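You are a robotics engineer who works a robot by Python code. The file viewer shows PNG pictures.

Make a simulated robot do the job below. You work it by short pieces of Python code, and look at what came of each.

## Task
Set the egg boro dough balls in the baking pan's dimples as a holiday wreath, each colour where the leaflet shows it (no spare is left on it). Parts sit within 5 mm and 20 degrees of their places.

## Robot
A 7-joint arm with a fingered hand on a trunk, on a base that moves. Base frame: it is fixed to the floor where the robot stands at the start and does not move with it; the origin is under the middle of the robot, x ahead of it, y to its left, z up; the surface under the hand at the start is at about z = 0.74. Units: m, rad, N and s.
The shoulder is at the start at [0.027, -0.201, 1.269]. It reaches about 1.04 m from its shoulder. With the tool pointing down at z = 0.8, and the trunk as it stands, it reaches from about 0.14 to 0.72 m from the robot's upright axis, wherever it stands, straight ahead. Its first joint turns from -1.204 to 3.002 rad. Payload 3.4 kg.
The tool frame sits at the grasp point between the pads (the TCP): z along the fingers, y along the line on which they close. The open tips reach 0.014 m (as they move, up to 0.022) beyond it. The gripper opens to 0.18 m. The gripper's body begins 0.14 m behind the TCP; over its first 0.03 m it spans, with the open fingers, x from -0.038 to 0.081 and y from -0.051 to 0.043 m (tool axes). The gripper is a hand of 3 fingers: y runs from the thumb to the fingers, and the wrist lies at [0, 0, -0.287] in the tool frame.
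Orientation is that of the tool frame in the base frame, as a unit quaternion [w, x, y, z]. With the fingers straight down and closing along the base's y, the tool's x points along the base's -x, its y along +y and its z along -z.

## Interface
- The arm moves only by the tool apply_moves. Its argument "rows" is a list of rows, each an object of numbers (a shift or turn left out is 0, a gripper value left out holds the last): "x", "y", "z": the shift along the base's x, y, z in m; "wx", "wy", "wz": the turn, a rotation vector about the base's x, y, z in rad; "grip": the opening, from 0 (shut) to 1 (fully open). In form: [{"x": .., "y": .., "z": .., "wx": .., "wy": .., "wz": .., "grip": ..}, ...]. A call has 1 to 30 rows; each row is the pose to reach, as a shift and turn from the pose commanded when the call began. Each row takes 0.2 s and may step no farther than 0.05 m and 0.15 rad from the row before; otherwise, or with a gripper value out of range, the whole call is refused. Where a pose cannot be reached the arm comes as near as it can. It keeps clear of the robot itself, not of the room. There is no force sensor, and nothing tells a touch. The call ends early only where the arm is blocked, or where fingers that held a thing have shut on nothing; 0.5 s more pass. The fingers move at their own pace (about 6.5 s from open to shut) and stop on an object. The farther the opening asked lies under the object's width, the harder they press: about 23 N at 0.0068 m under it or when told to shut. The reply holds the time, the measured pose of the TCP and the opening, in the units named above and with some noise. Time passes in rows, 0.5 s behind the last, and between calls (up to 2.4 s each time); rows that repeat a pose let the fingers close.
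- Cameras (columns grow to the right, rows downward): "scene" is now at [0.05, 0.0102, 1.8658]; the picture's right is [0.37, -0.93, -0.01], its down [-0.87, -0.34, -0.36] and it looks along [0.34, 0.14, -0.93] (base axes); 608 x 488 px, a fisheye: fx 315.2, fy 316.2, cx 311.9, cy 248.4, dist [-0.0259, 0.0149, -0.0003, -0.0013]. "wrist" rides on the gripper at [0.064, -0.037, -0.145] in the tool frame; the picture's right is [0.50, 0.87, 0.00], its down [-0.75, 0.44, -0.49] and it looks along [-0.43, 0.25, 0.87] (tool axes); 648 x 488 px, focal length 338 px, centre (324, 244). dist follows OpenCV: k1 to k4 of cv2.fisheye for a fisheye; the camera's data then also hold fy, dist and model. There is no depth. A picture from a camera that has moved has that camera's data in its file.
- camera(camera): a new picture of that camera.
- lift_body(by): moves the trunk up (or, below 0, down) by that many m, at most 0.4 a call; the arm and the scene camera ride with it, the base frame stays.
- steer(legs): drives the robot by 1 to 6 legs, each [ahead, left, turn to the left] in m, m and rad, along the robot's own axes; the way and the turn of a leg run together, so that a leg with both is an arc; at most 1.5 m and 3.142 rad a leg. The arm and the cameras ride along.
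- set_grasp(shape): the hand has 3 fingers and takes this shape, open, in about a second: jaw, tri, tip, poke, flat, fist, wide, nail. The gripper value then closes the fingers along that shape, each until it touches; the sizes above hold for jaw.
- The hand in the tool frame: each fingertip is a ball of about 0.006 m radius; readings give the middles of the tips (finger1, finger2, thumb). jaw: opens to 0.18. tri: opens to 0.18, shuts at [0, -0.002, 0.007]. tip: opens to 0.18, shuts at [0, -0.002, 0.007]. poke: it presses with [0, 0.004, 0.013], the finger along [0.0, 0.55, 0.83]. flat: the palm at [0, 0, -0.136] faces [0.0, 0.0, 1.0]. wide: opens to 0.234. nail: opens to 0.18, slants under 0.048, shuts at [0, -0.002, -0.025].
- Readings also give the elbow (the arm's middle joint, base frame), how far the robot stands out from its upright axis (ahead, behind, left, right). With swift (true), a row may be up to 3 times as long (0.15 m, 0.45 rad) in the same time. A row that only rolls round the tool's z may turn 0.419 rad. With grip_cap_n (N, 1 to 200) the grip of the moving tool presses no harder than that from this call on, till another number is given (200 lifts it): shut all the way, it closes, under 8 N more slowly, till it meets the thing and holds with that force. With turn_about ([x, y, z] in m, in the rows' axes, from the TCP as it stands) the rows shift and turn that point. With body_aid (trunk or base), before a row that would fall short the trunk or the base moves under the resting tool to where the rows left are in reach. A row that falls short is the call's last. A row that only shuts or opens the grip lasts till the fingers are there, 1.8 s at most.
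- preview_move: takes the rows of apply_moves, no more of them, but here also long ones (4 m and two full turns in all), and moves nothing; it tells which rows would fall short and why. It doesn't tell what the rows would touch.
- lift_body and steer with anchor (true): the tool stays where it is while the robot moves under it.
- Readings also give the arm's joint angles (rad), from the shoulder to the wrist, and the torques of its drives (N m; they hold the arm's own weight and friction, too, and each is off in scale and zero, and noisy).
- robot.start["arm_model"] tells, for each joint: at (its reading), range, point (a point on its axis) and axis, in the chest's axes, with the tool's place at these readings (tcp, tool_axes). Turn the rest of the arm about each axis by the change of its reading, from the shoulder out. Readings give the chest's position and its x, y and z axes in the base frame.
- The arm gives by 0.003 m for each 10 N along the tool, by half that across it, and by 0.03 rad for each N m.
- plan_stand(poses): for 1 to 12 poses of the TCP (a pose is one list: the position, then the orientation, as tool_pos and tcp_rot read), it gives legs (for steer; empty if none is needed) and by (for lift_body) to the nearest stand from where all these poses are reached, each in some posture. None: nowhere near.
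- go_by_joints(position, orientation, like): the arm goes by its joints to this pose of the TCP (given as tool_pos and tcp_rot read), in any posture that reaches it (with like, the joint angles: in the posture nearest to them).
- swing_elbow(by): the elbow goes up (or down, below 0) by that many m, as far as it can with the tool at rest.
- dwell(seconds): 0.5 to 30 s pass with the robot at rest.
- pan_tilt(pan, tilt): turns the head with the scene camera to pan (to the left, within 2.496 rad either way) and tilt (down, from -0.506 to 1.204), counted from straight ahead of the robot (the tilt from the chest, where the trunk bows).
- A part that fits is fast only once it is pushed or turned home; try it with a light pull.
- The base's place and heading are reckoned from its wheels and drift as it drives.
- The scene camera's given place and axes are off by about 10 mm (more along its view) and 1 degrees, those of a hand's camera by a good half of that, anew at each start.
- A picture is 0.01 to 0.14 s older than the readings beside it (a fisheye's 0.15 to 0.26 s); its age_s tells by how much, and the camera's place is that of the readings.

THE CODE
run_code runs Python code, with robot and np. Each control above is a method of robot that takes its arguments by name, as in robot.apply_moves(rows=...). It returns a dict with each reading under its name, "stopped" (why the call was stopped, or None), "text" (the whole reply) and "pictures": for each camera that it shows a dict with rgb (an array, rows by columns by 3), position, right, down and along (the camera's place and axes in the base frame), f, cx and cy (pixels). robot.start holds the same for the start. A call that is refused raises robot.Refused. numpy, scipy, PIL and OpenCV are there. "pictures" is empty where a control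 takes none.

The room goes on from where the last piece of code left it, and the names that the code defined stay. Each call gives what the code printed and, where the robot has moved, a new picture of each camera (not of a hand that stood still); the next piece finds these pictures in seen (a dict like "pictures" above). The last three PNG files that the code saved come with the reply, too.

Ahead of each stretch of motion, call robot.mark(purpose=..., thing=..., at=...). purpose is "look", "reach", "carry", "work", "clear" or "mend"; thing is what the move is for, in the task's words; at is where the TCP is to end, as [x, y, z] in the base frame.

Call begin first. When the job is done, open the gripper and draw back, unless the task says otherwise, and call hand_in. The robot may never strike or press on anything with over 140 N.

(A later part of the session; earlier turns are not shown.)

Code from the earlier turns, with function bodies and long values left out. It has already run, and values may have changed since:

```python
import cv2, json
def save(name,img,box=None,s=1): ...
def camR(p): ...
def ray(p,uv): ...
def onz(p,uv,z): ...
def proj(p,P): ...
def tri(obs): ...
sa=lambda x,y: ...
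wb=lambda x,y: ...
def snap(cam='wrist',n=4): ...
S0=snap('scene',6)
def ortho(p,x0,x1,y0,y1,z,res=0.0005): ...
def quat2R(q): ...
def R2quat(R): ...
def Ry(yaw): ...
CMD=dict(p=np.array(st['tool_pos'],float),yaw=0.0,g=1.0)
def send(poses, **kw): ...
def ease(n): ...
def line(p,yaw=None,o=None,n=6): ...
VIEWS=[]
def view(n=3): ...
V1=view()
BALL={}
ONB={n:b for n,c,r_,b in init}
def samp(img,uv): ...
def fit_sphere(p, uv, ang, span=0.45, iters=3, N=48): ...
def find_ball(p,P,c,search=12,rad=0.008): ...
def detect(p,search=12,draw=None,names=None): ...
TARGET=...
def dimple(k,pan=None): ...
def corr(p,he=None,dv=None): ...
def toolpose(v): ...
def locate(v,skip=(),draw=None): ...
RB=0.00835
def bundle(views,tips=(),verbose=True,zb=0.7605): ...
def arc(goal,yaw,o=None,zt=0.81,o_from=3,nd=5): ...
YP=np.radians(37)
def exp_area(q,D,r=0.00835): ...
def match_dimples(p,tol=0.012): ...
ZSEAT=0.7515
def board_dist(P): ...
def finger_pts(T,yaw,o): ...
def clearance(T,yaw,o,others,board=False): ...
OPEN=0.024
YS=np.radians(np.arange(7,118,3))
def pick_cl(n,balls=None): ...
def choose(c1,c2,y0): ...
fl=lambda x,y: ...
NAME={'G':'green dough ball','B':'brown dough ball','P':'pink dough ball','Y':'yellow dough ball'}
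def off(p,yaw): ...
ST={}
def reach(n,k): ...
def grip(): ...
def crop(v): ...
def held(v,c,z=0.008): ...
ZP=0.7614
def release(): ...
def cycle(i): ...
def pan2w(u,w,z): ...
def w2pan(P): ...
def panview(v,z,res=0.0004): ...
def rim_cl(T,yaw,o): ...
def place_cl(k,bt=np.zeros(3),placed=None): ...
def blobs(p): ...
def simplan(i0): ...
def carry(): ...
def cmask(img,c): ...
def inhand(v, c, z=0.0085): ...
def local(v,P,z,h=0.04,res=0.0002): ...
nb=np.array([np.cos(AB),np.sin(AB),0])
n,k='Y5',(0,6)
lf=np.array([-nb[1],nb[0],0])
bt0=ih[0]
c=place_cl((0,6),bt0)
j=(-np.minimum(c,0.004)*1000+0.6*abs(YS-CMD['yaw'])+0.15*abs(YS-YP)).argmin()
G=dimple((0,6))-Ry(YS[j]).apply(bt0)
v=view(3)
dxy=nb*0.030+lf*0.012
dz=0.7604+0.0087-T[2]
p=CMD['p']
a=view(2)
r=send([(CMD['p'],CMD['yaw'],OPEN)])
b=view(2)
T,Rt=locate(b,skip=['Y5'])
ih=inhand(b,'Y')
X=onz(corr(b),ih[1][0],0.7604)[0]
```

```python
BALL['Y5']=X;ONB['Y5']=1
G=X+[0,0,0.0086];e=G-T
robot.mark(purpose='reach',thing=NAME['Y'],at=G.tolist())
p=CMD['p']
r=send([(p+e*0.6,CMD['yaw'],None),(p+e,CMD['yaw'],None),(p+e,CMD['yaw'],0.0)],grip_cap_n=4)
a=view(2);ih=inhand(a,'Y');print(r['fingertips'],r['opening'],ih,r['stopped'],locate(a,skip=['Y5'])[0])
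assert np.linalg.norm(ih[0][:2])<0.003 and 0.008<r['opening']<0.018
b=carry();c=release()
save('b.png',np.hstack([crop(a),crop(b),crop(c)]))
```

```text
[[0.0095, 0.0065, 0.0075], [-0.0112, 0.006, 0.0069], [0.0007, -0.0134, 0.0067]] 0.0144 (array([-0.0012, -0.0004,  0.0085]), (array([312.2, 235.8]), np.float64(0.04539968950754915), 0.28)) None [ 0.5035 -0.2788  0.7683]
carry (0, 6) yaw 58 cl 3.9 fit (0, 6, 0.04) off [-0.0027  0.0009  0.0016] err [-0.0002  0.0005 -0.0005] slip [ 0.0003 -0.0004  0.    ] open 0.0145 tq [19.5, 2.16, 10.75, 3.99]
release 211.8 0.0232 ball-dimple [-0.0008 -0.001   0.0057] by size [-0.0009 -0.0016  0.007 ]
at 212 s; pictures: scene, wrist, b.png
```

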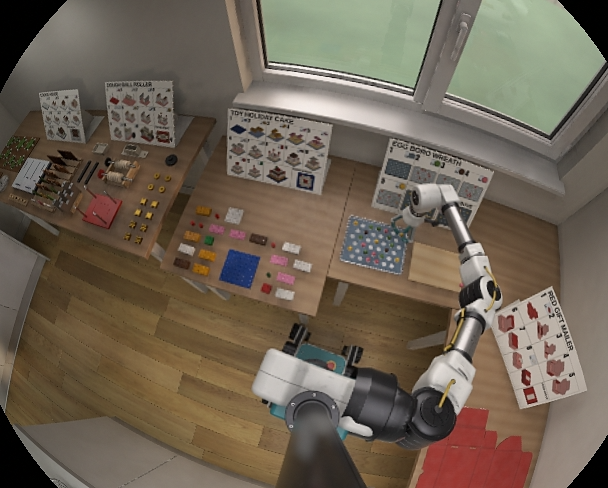

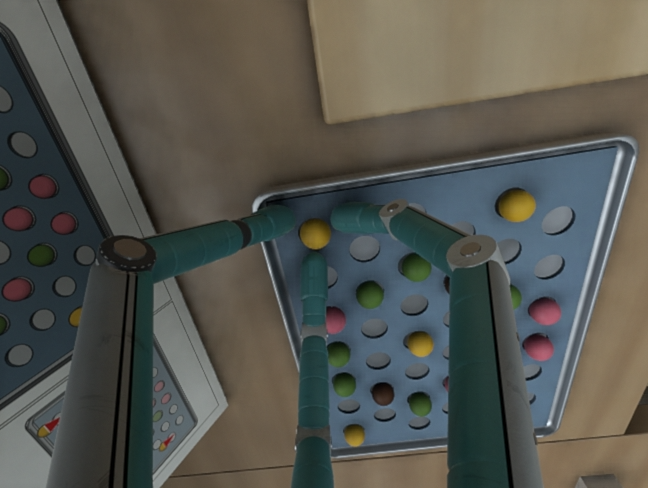

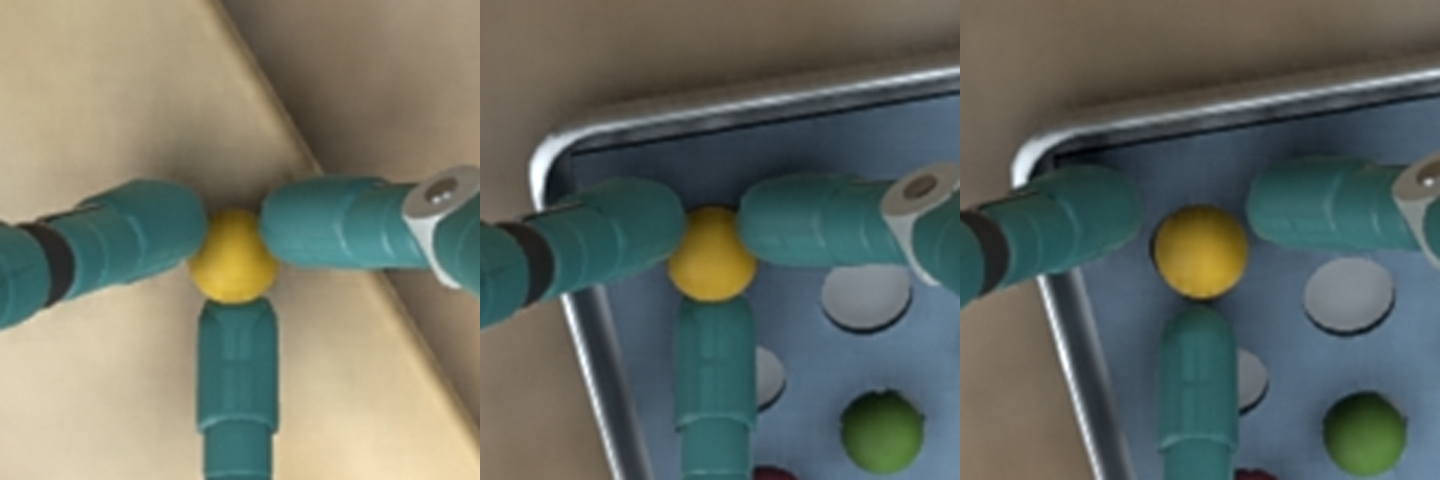

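```python
goal=np.array([0.545,-0.17,0.97]);p0=CMD['p'].copy()
robot.mark(purpose='clear',thing='baking pan with the wreath',at=goal.tolist())
N=20;ez=ease(N);exy=np.r_[np.zeros(4),ease(N-4)]
ez=np.sin(np.pi/2*np.arange(1,N+1)/N)**1.3
poses=[(p0+(goal-p0)*[exy[i],exy[i],ez[i]],CMD['yaw'],0.13 if i>=3 else None) for i in range(N)]
r=send(poses);print(r['text'])
v=view(5);T,Rt=locate(v);print(v['fit']);q=corr(v)
for c in TARGET:
    for k_ in TARGET[c]:
        P=np.r_[dimple(k_)[:2],ZSEAT];f=find_ball(q,P,c,6,RB)
        if f is None: print(c,k_,'not seen');continue
        X=onz(q,f[0],ZSEAT)[0];print(c,k_,np.round((X-P)[:2]*1000,1),round(np.linalg.norm(X-P)*1000,1),round(f[2],2))
lf_=cv2.resize(np.clip(V1['rgb'][::-1,::-1][48:145,185:305]*1.3,0,255),(700,600),interpolation=cv2.INTER_CUBIC)
save('a.png',np.hstack([panview(v,0.749),lf_]))
S1=snap('scene',4)
save('b.png',np.vstack([ortho(S0,0.38,0.78,-0.5,0.12,0.752,0.0007),ortho(S1,0.38,0.78,-0.5,0.12,0.752,0.0007)])*1.2)
print({n:onz(corr(w),w['balls'][n][0],BALL[n][2])[0]-BALL[n] for w in VIEWS for n in BALL if n in w.get('balls',{}) and w['balls'][n][2]>0.8})
```

```text
t: 216.1
tool_pos: [0.5441, -0.1695, 0.9704]
tcp_rot: [0.002, -0.484, 0.875, 0.0]
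opening: 0.1289
shape: jaw
fingertips: [[0.0622, 0.0362, 0.0069], [-0.0605, 0.0353, 0.0067], [-0.0001, -0.0704, 0.0063]]
joint angles: [1.312, 0.749, -1.18, 1.611, -1.778, 1.768, 1.363]
joint torques: [17.55, 2.0, 13.99, 1.95, 1.25, 0.18, 0.06]
elbow: [0.3207, -0.4399, 1.2008]
joints allow a turn about the tool's z of: [1.745, -4.363]
trunk travel left (down, up): [-0.375, 0.167]
robot x, y, heading: [-0.0009, -0.0021, -0.001]
stands out: [0.643, 0.255, 0.236, 0.529]
chest position: [0.0113, -0.0056, 1.2689]
chest axes: [[0.9996, 0.0001, -0.0268], [0.0, 1.0, 0.0042], [0.0268, -0.0042, 0.9996]]
head pan, tilt: [0.375, 1.201]
(0, 20, 0.05)
G (0, 2) [-0.5 -0.5] 0.7 0.94
G (0, 3) [-0.5 -0.8] 0.9 0.94
G (1, 4) [ 0.7 -0.6] 0.9 0.81
G (2, 1) [-0.1 -0. ] 0.1 0.85
G (2, 5) [-0.8 -0.8] 1.1 0.92
G (4, 2) [-0.  -0.1] 0.1 0.81
G (4, 4) [-0.3 -0.9] 1.0 0.79
B (1, 1) [-0.1 -1.1] 1.1 0.9
B (3, 4) [0.8 0.5] 0.9 0.98
P (0, 4) [-1.1 -0.6] 1.3 0.96
P (3, 1) [-0.2 -1.1] 1.1 0.94
P (4, 3) [ 0.4 -1. ] 1.1 0.81
P (5, 2) [0.5 0.4] 0.6 0.9
P (5, 3) [ 0.9 -0.2] 0.9 0.85
Y (0, 0) [-0.3 -1.3] 1.3 0.96
Y (0, 6) [-0.9 -1.4] 1.6 1.0
Y (2, 3) [-1.2 -1.6] 2.0 1.0
Y (4, 0) [-0.4 -0.8] 0.9 1.0
Y (4, 6) [-0.2  0.5] 0.6 0.79
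{'Y1': array([-0., -0.,  0.]), 'P3': array([0.0001, 0.    , 0.    ]), 'G6': array([ 0., -0.,  0.]), 'B0': array([-0.    ,  0.0001,  0.    ])}
at 216 s; pictures: scene, wrist, a.png, b.png
```

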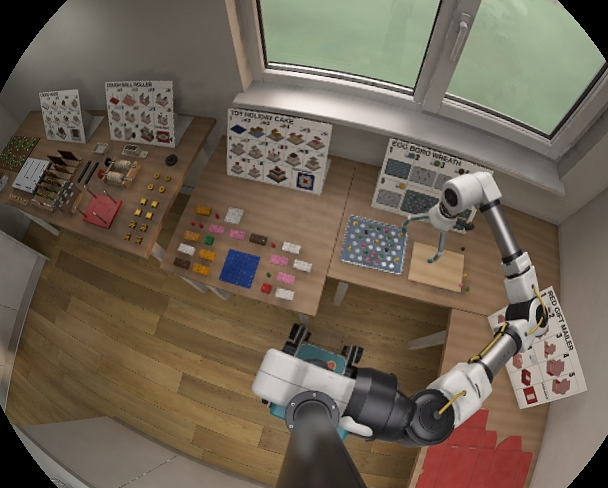

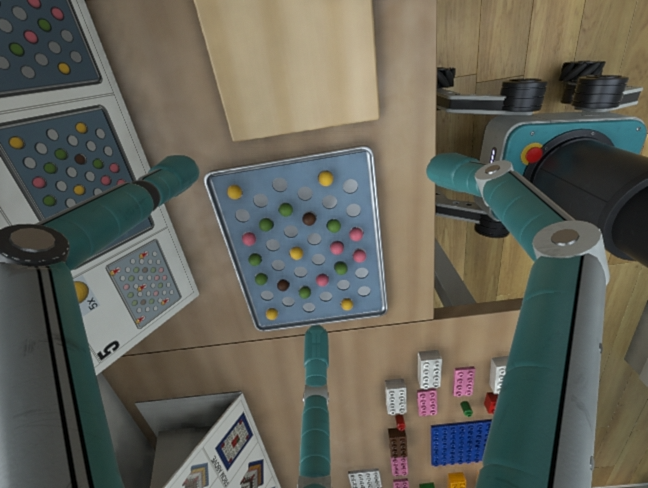

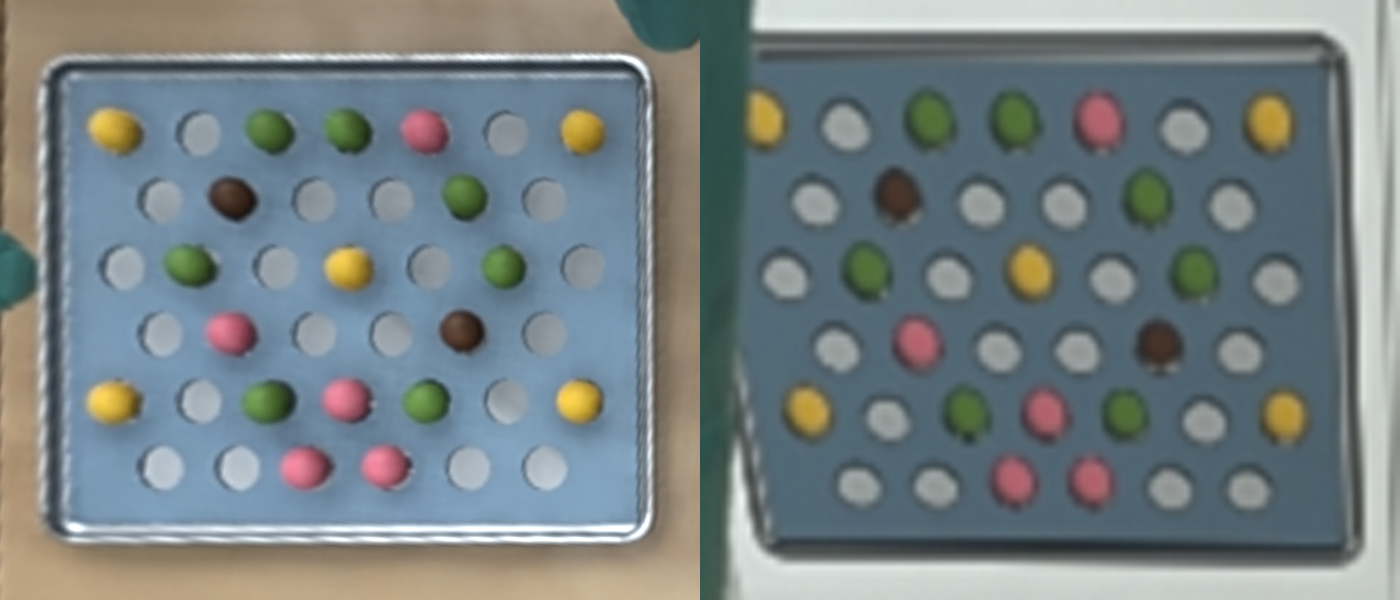

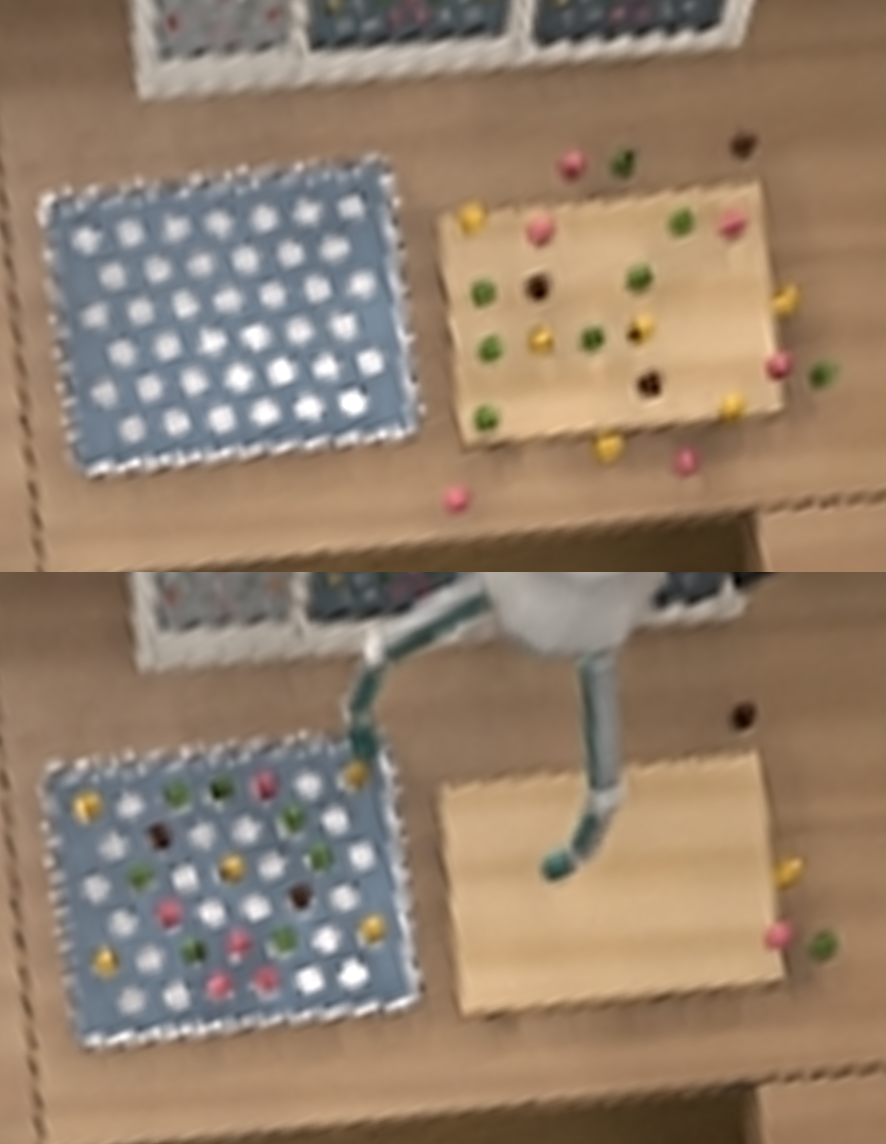

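Request:
hand_in()

```text
Handed in.
```

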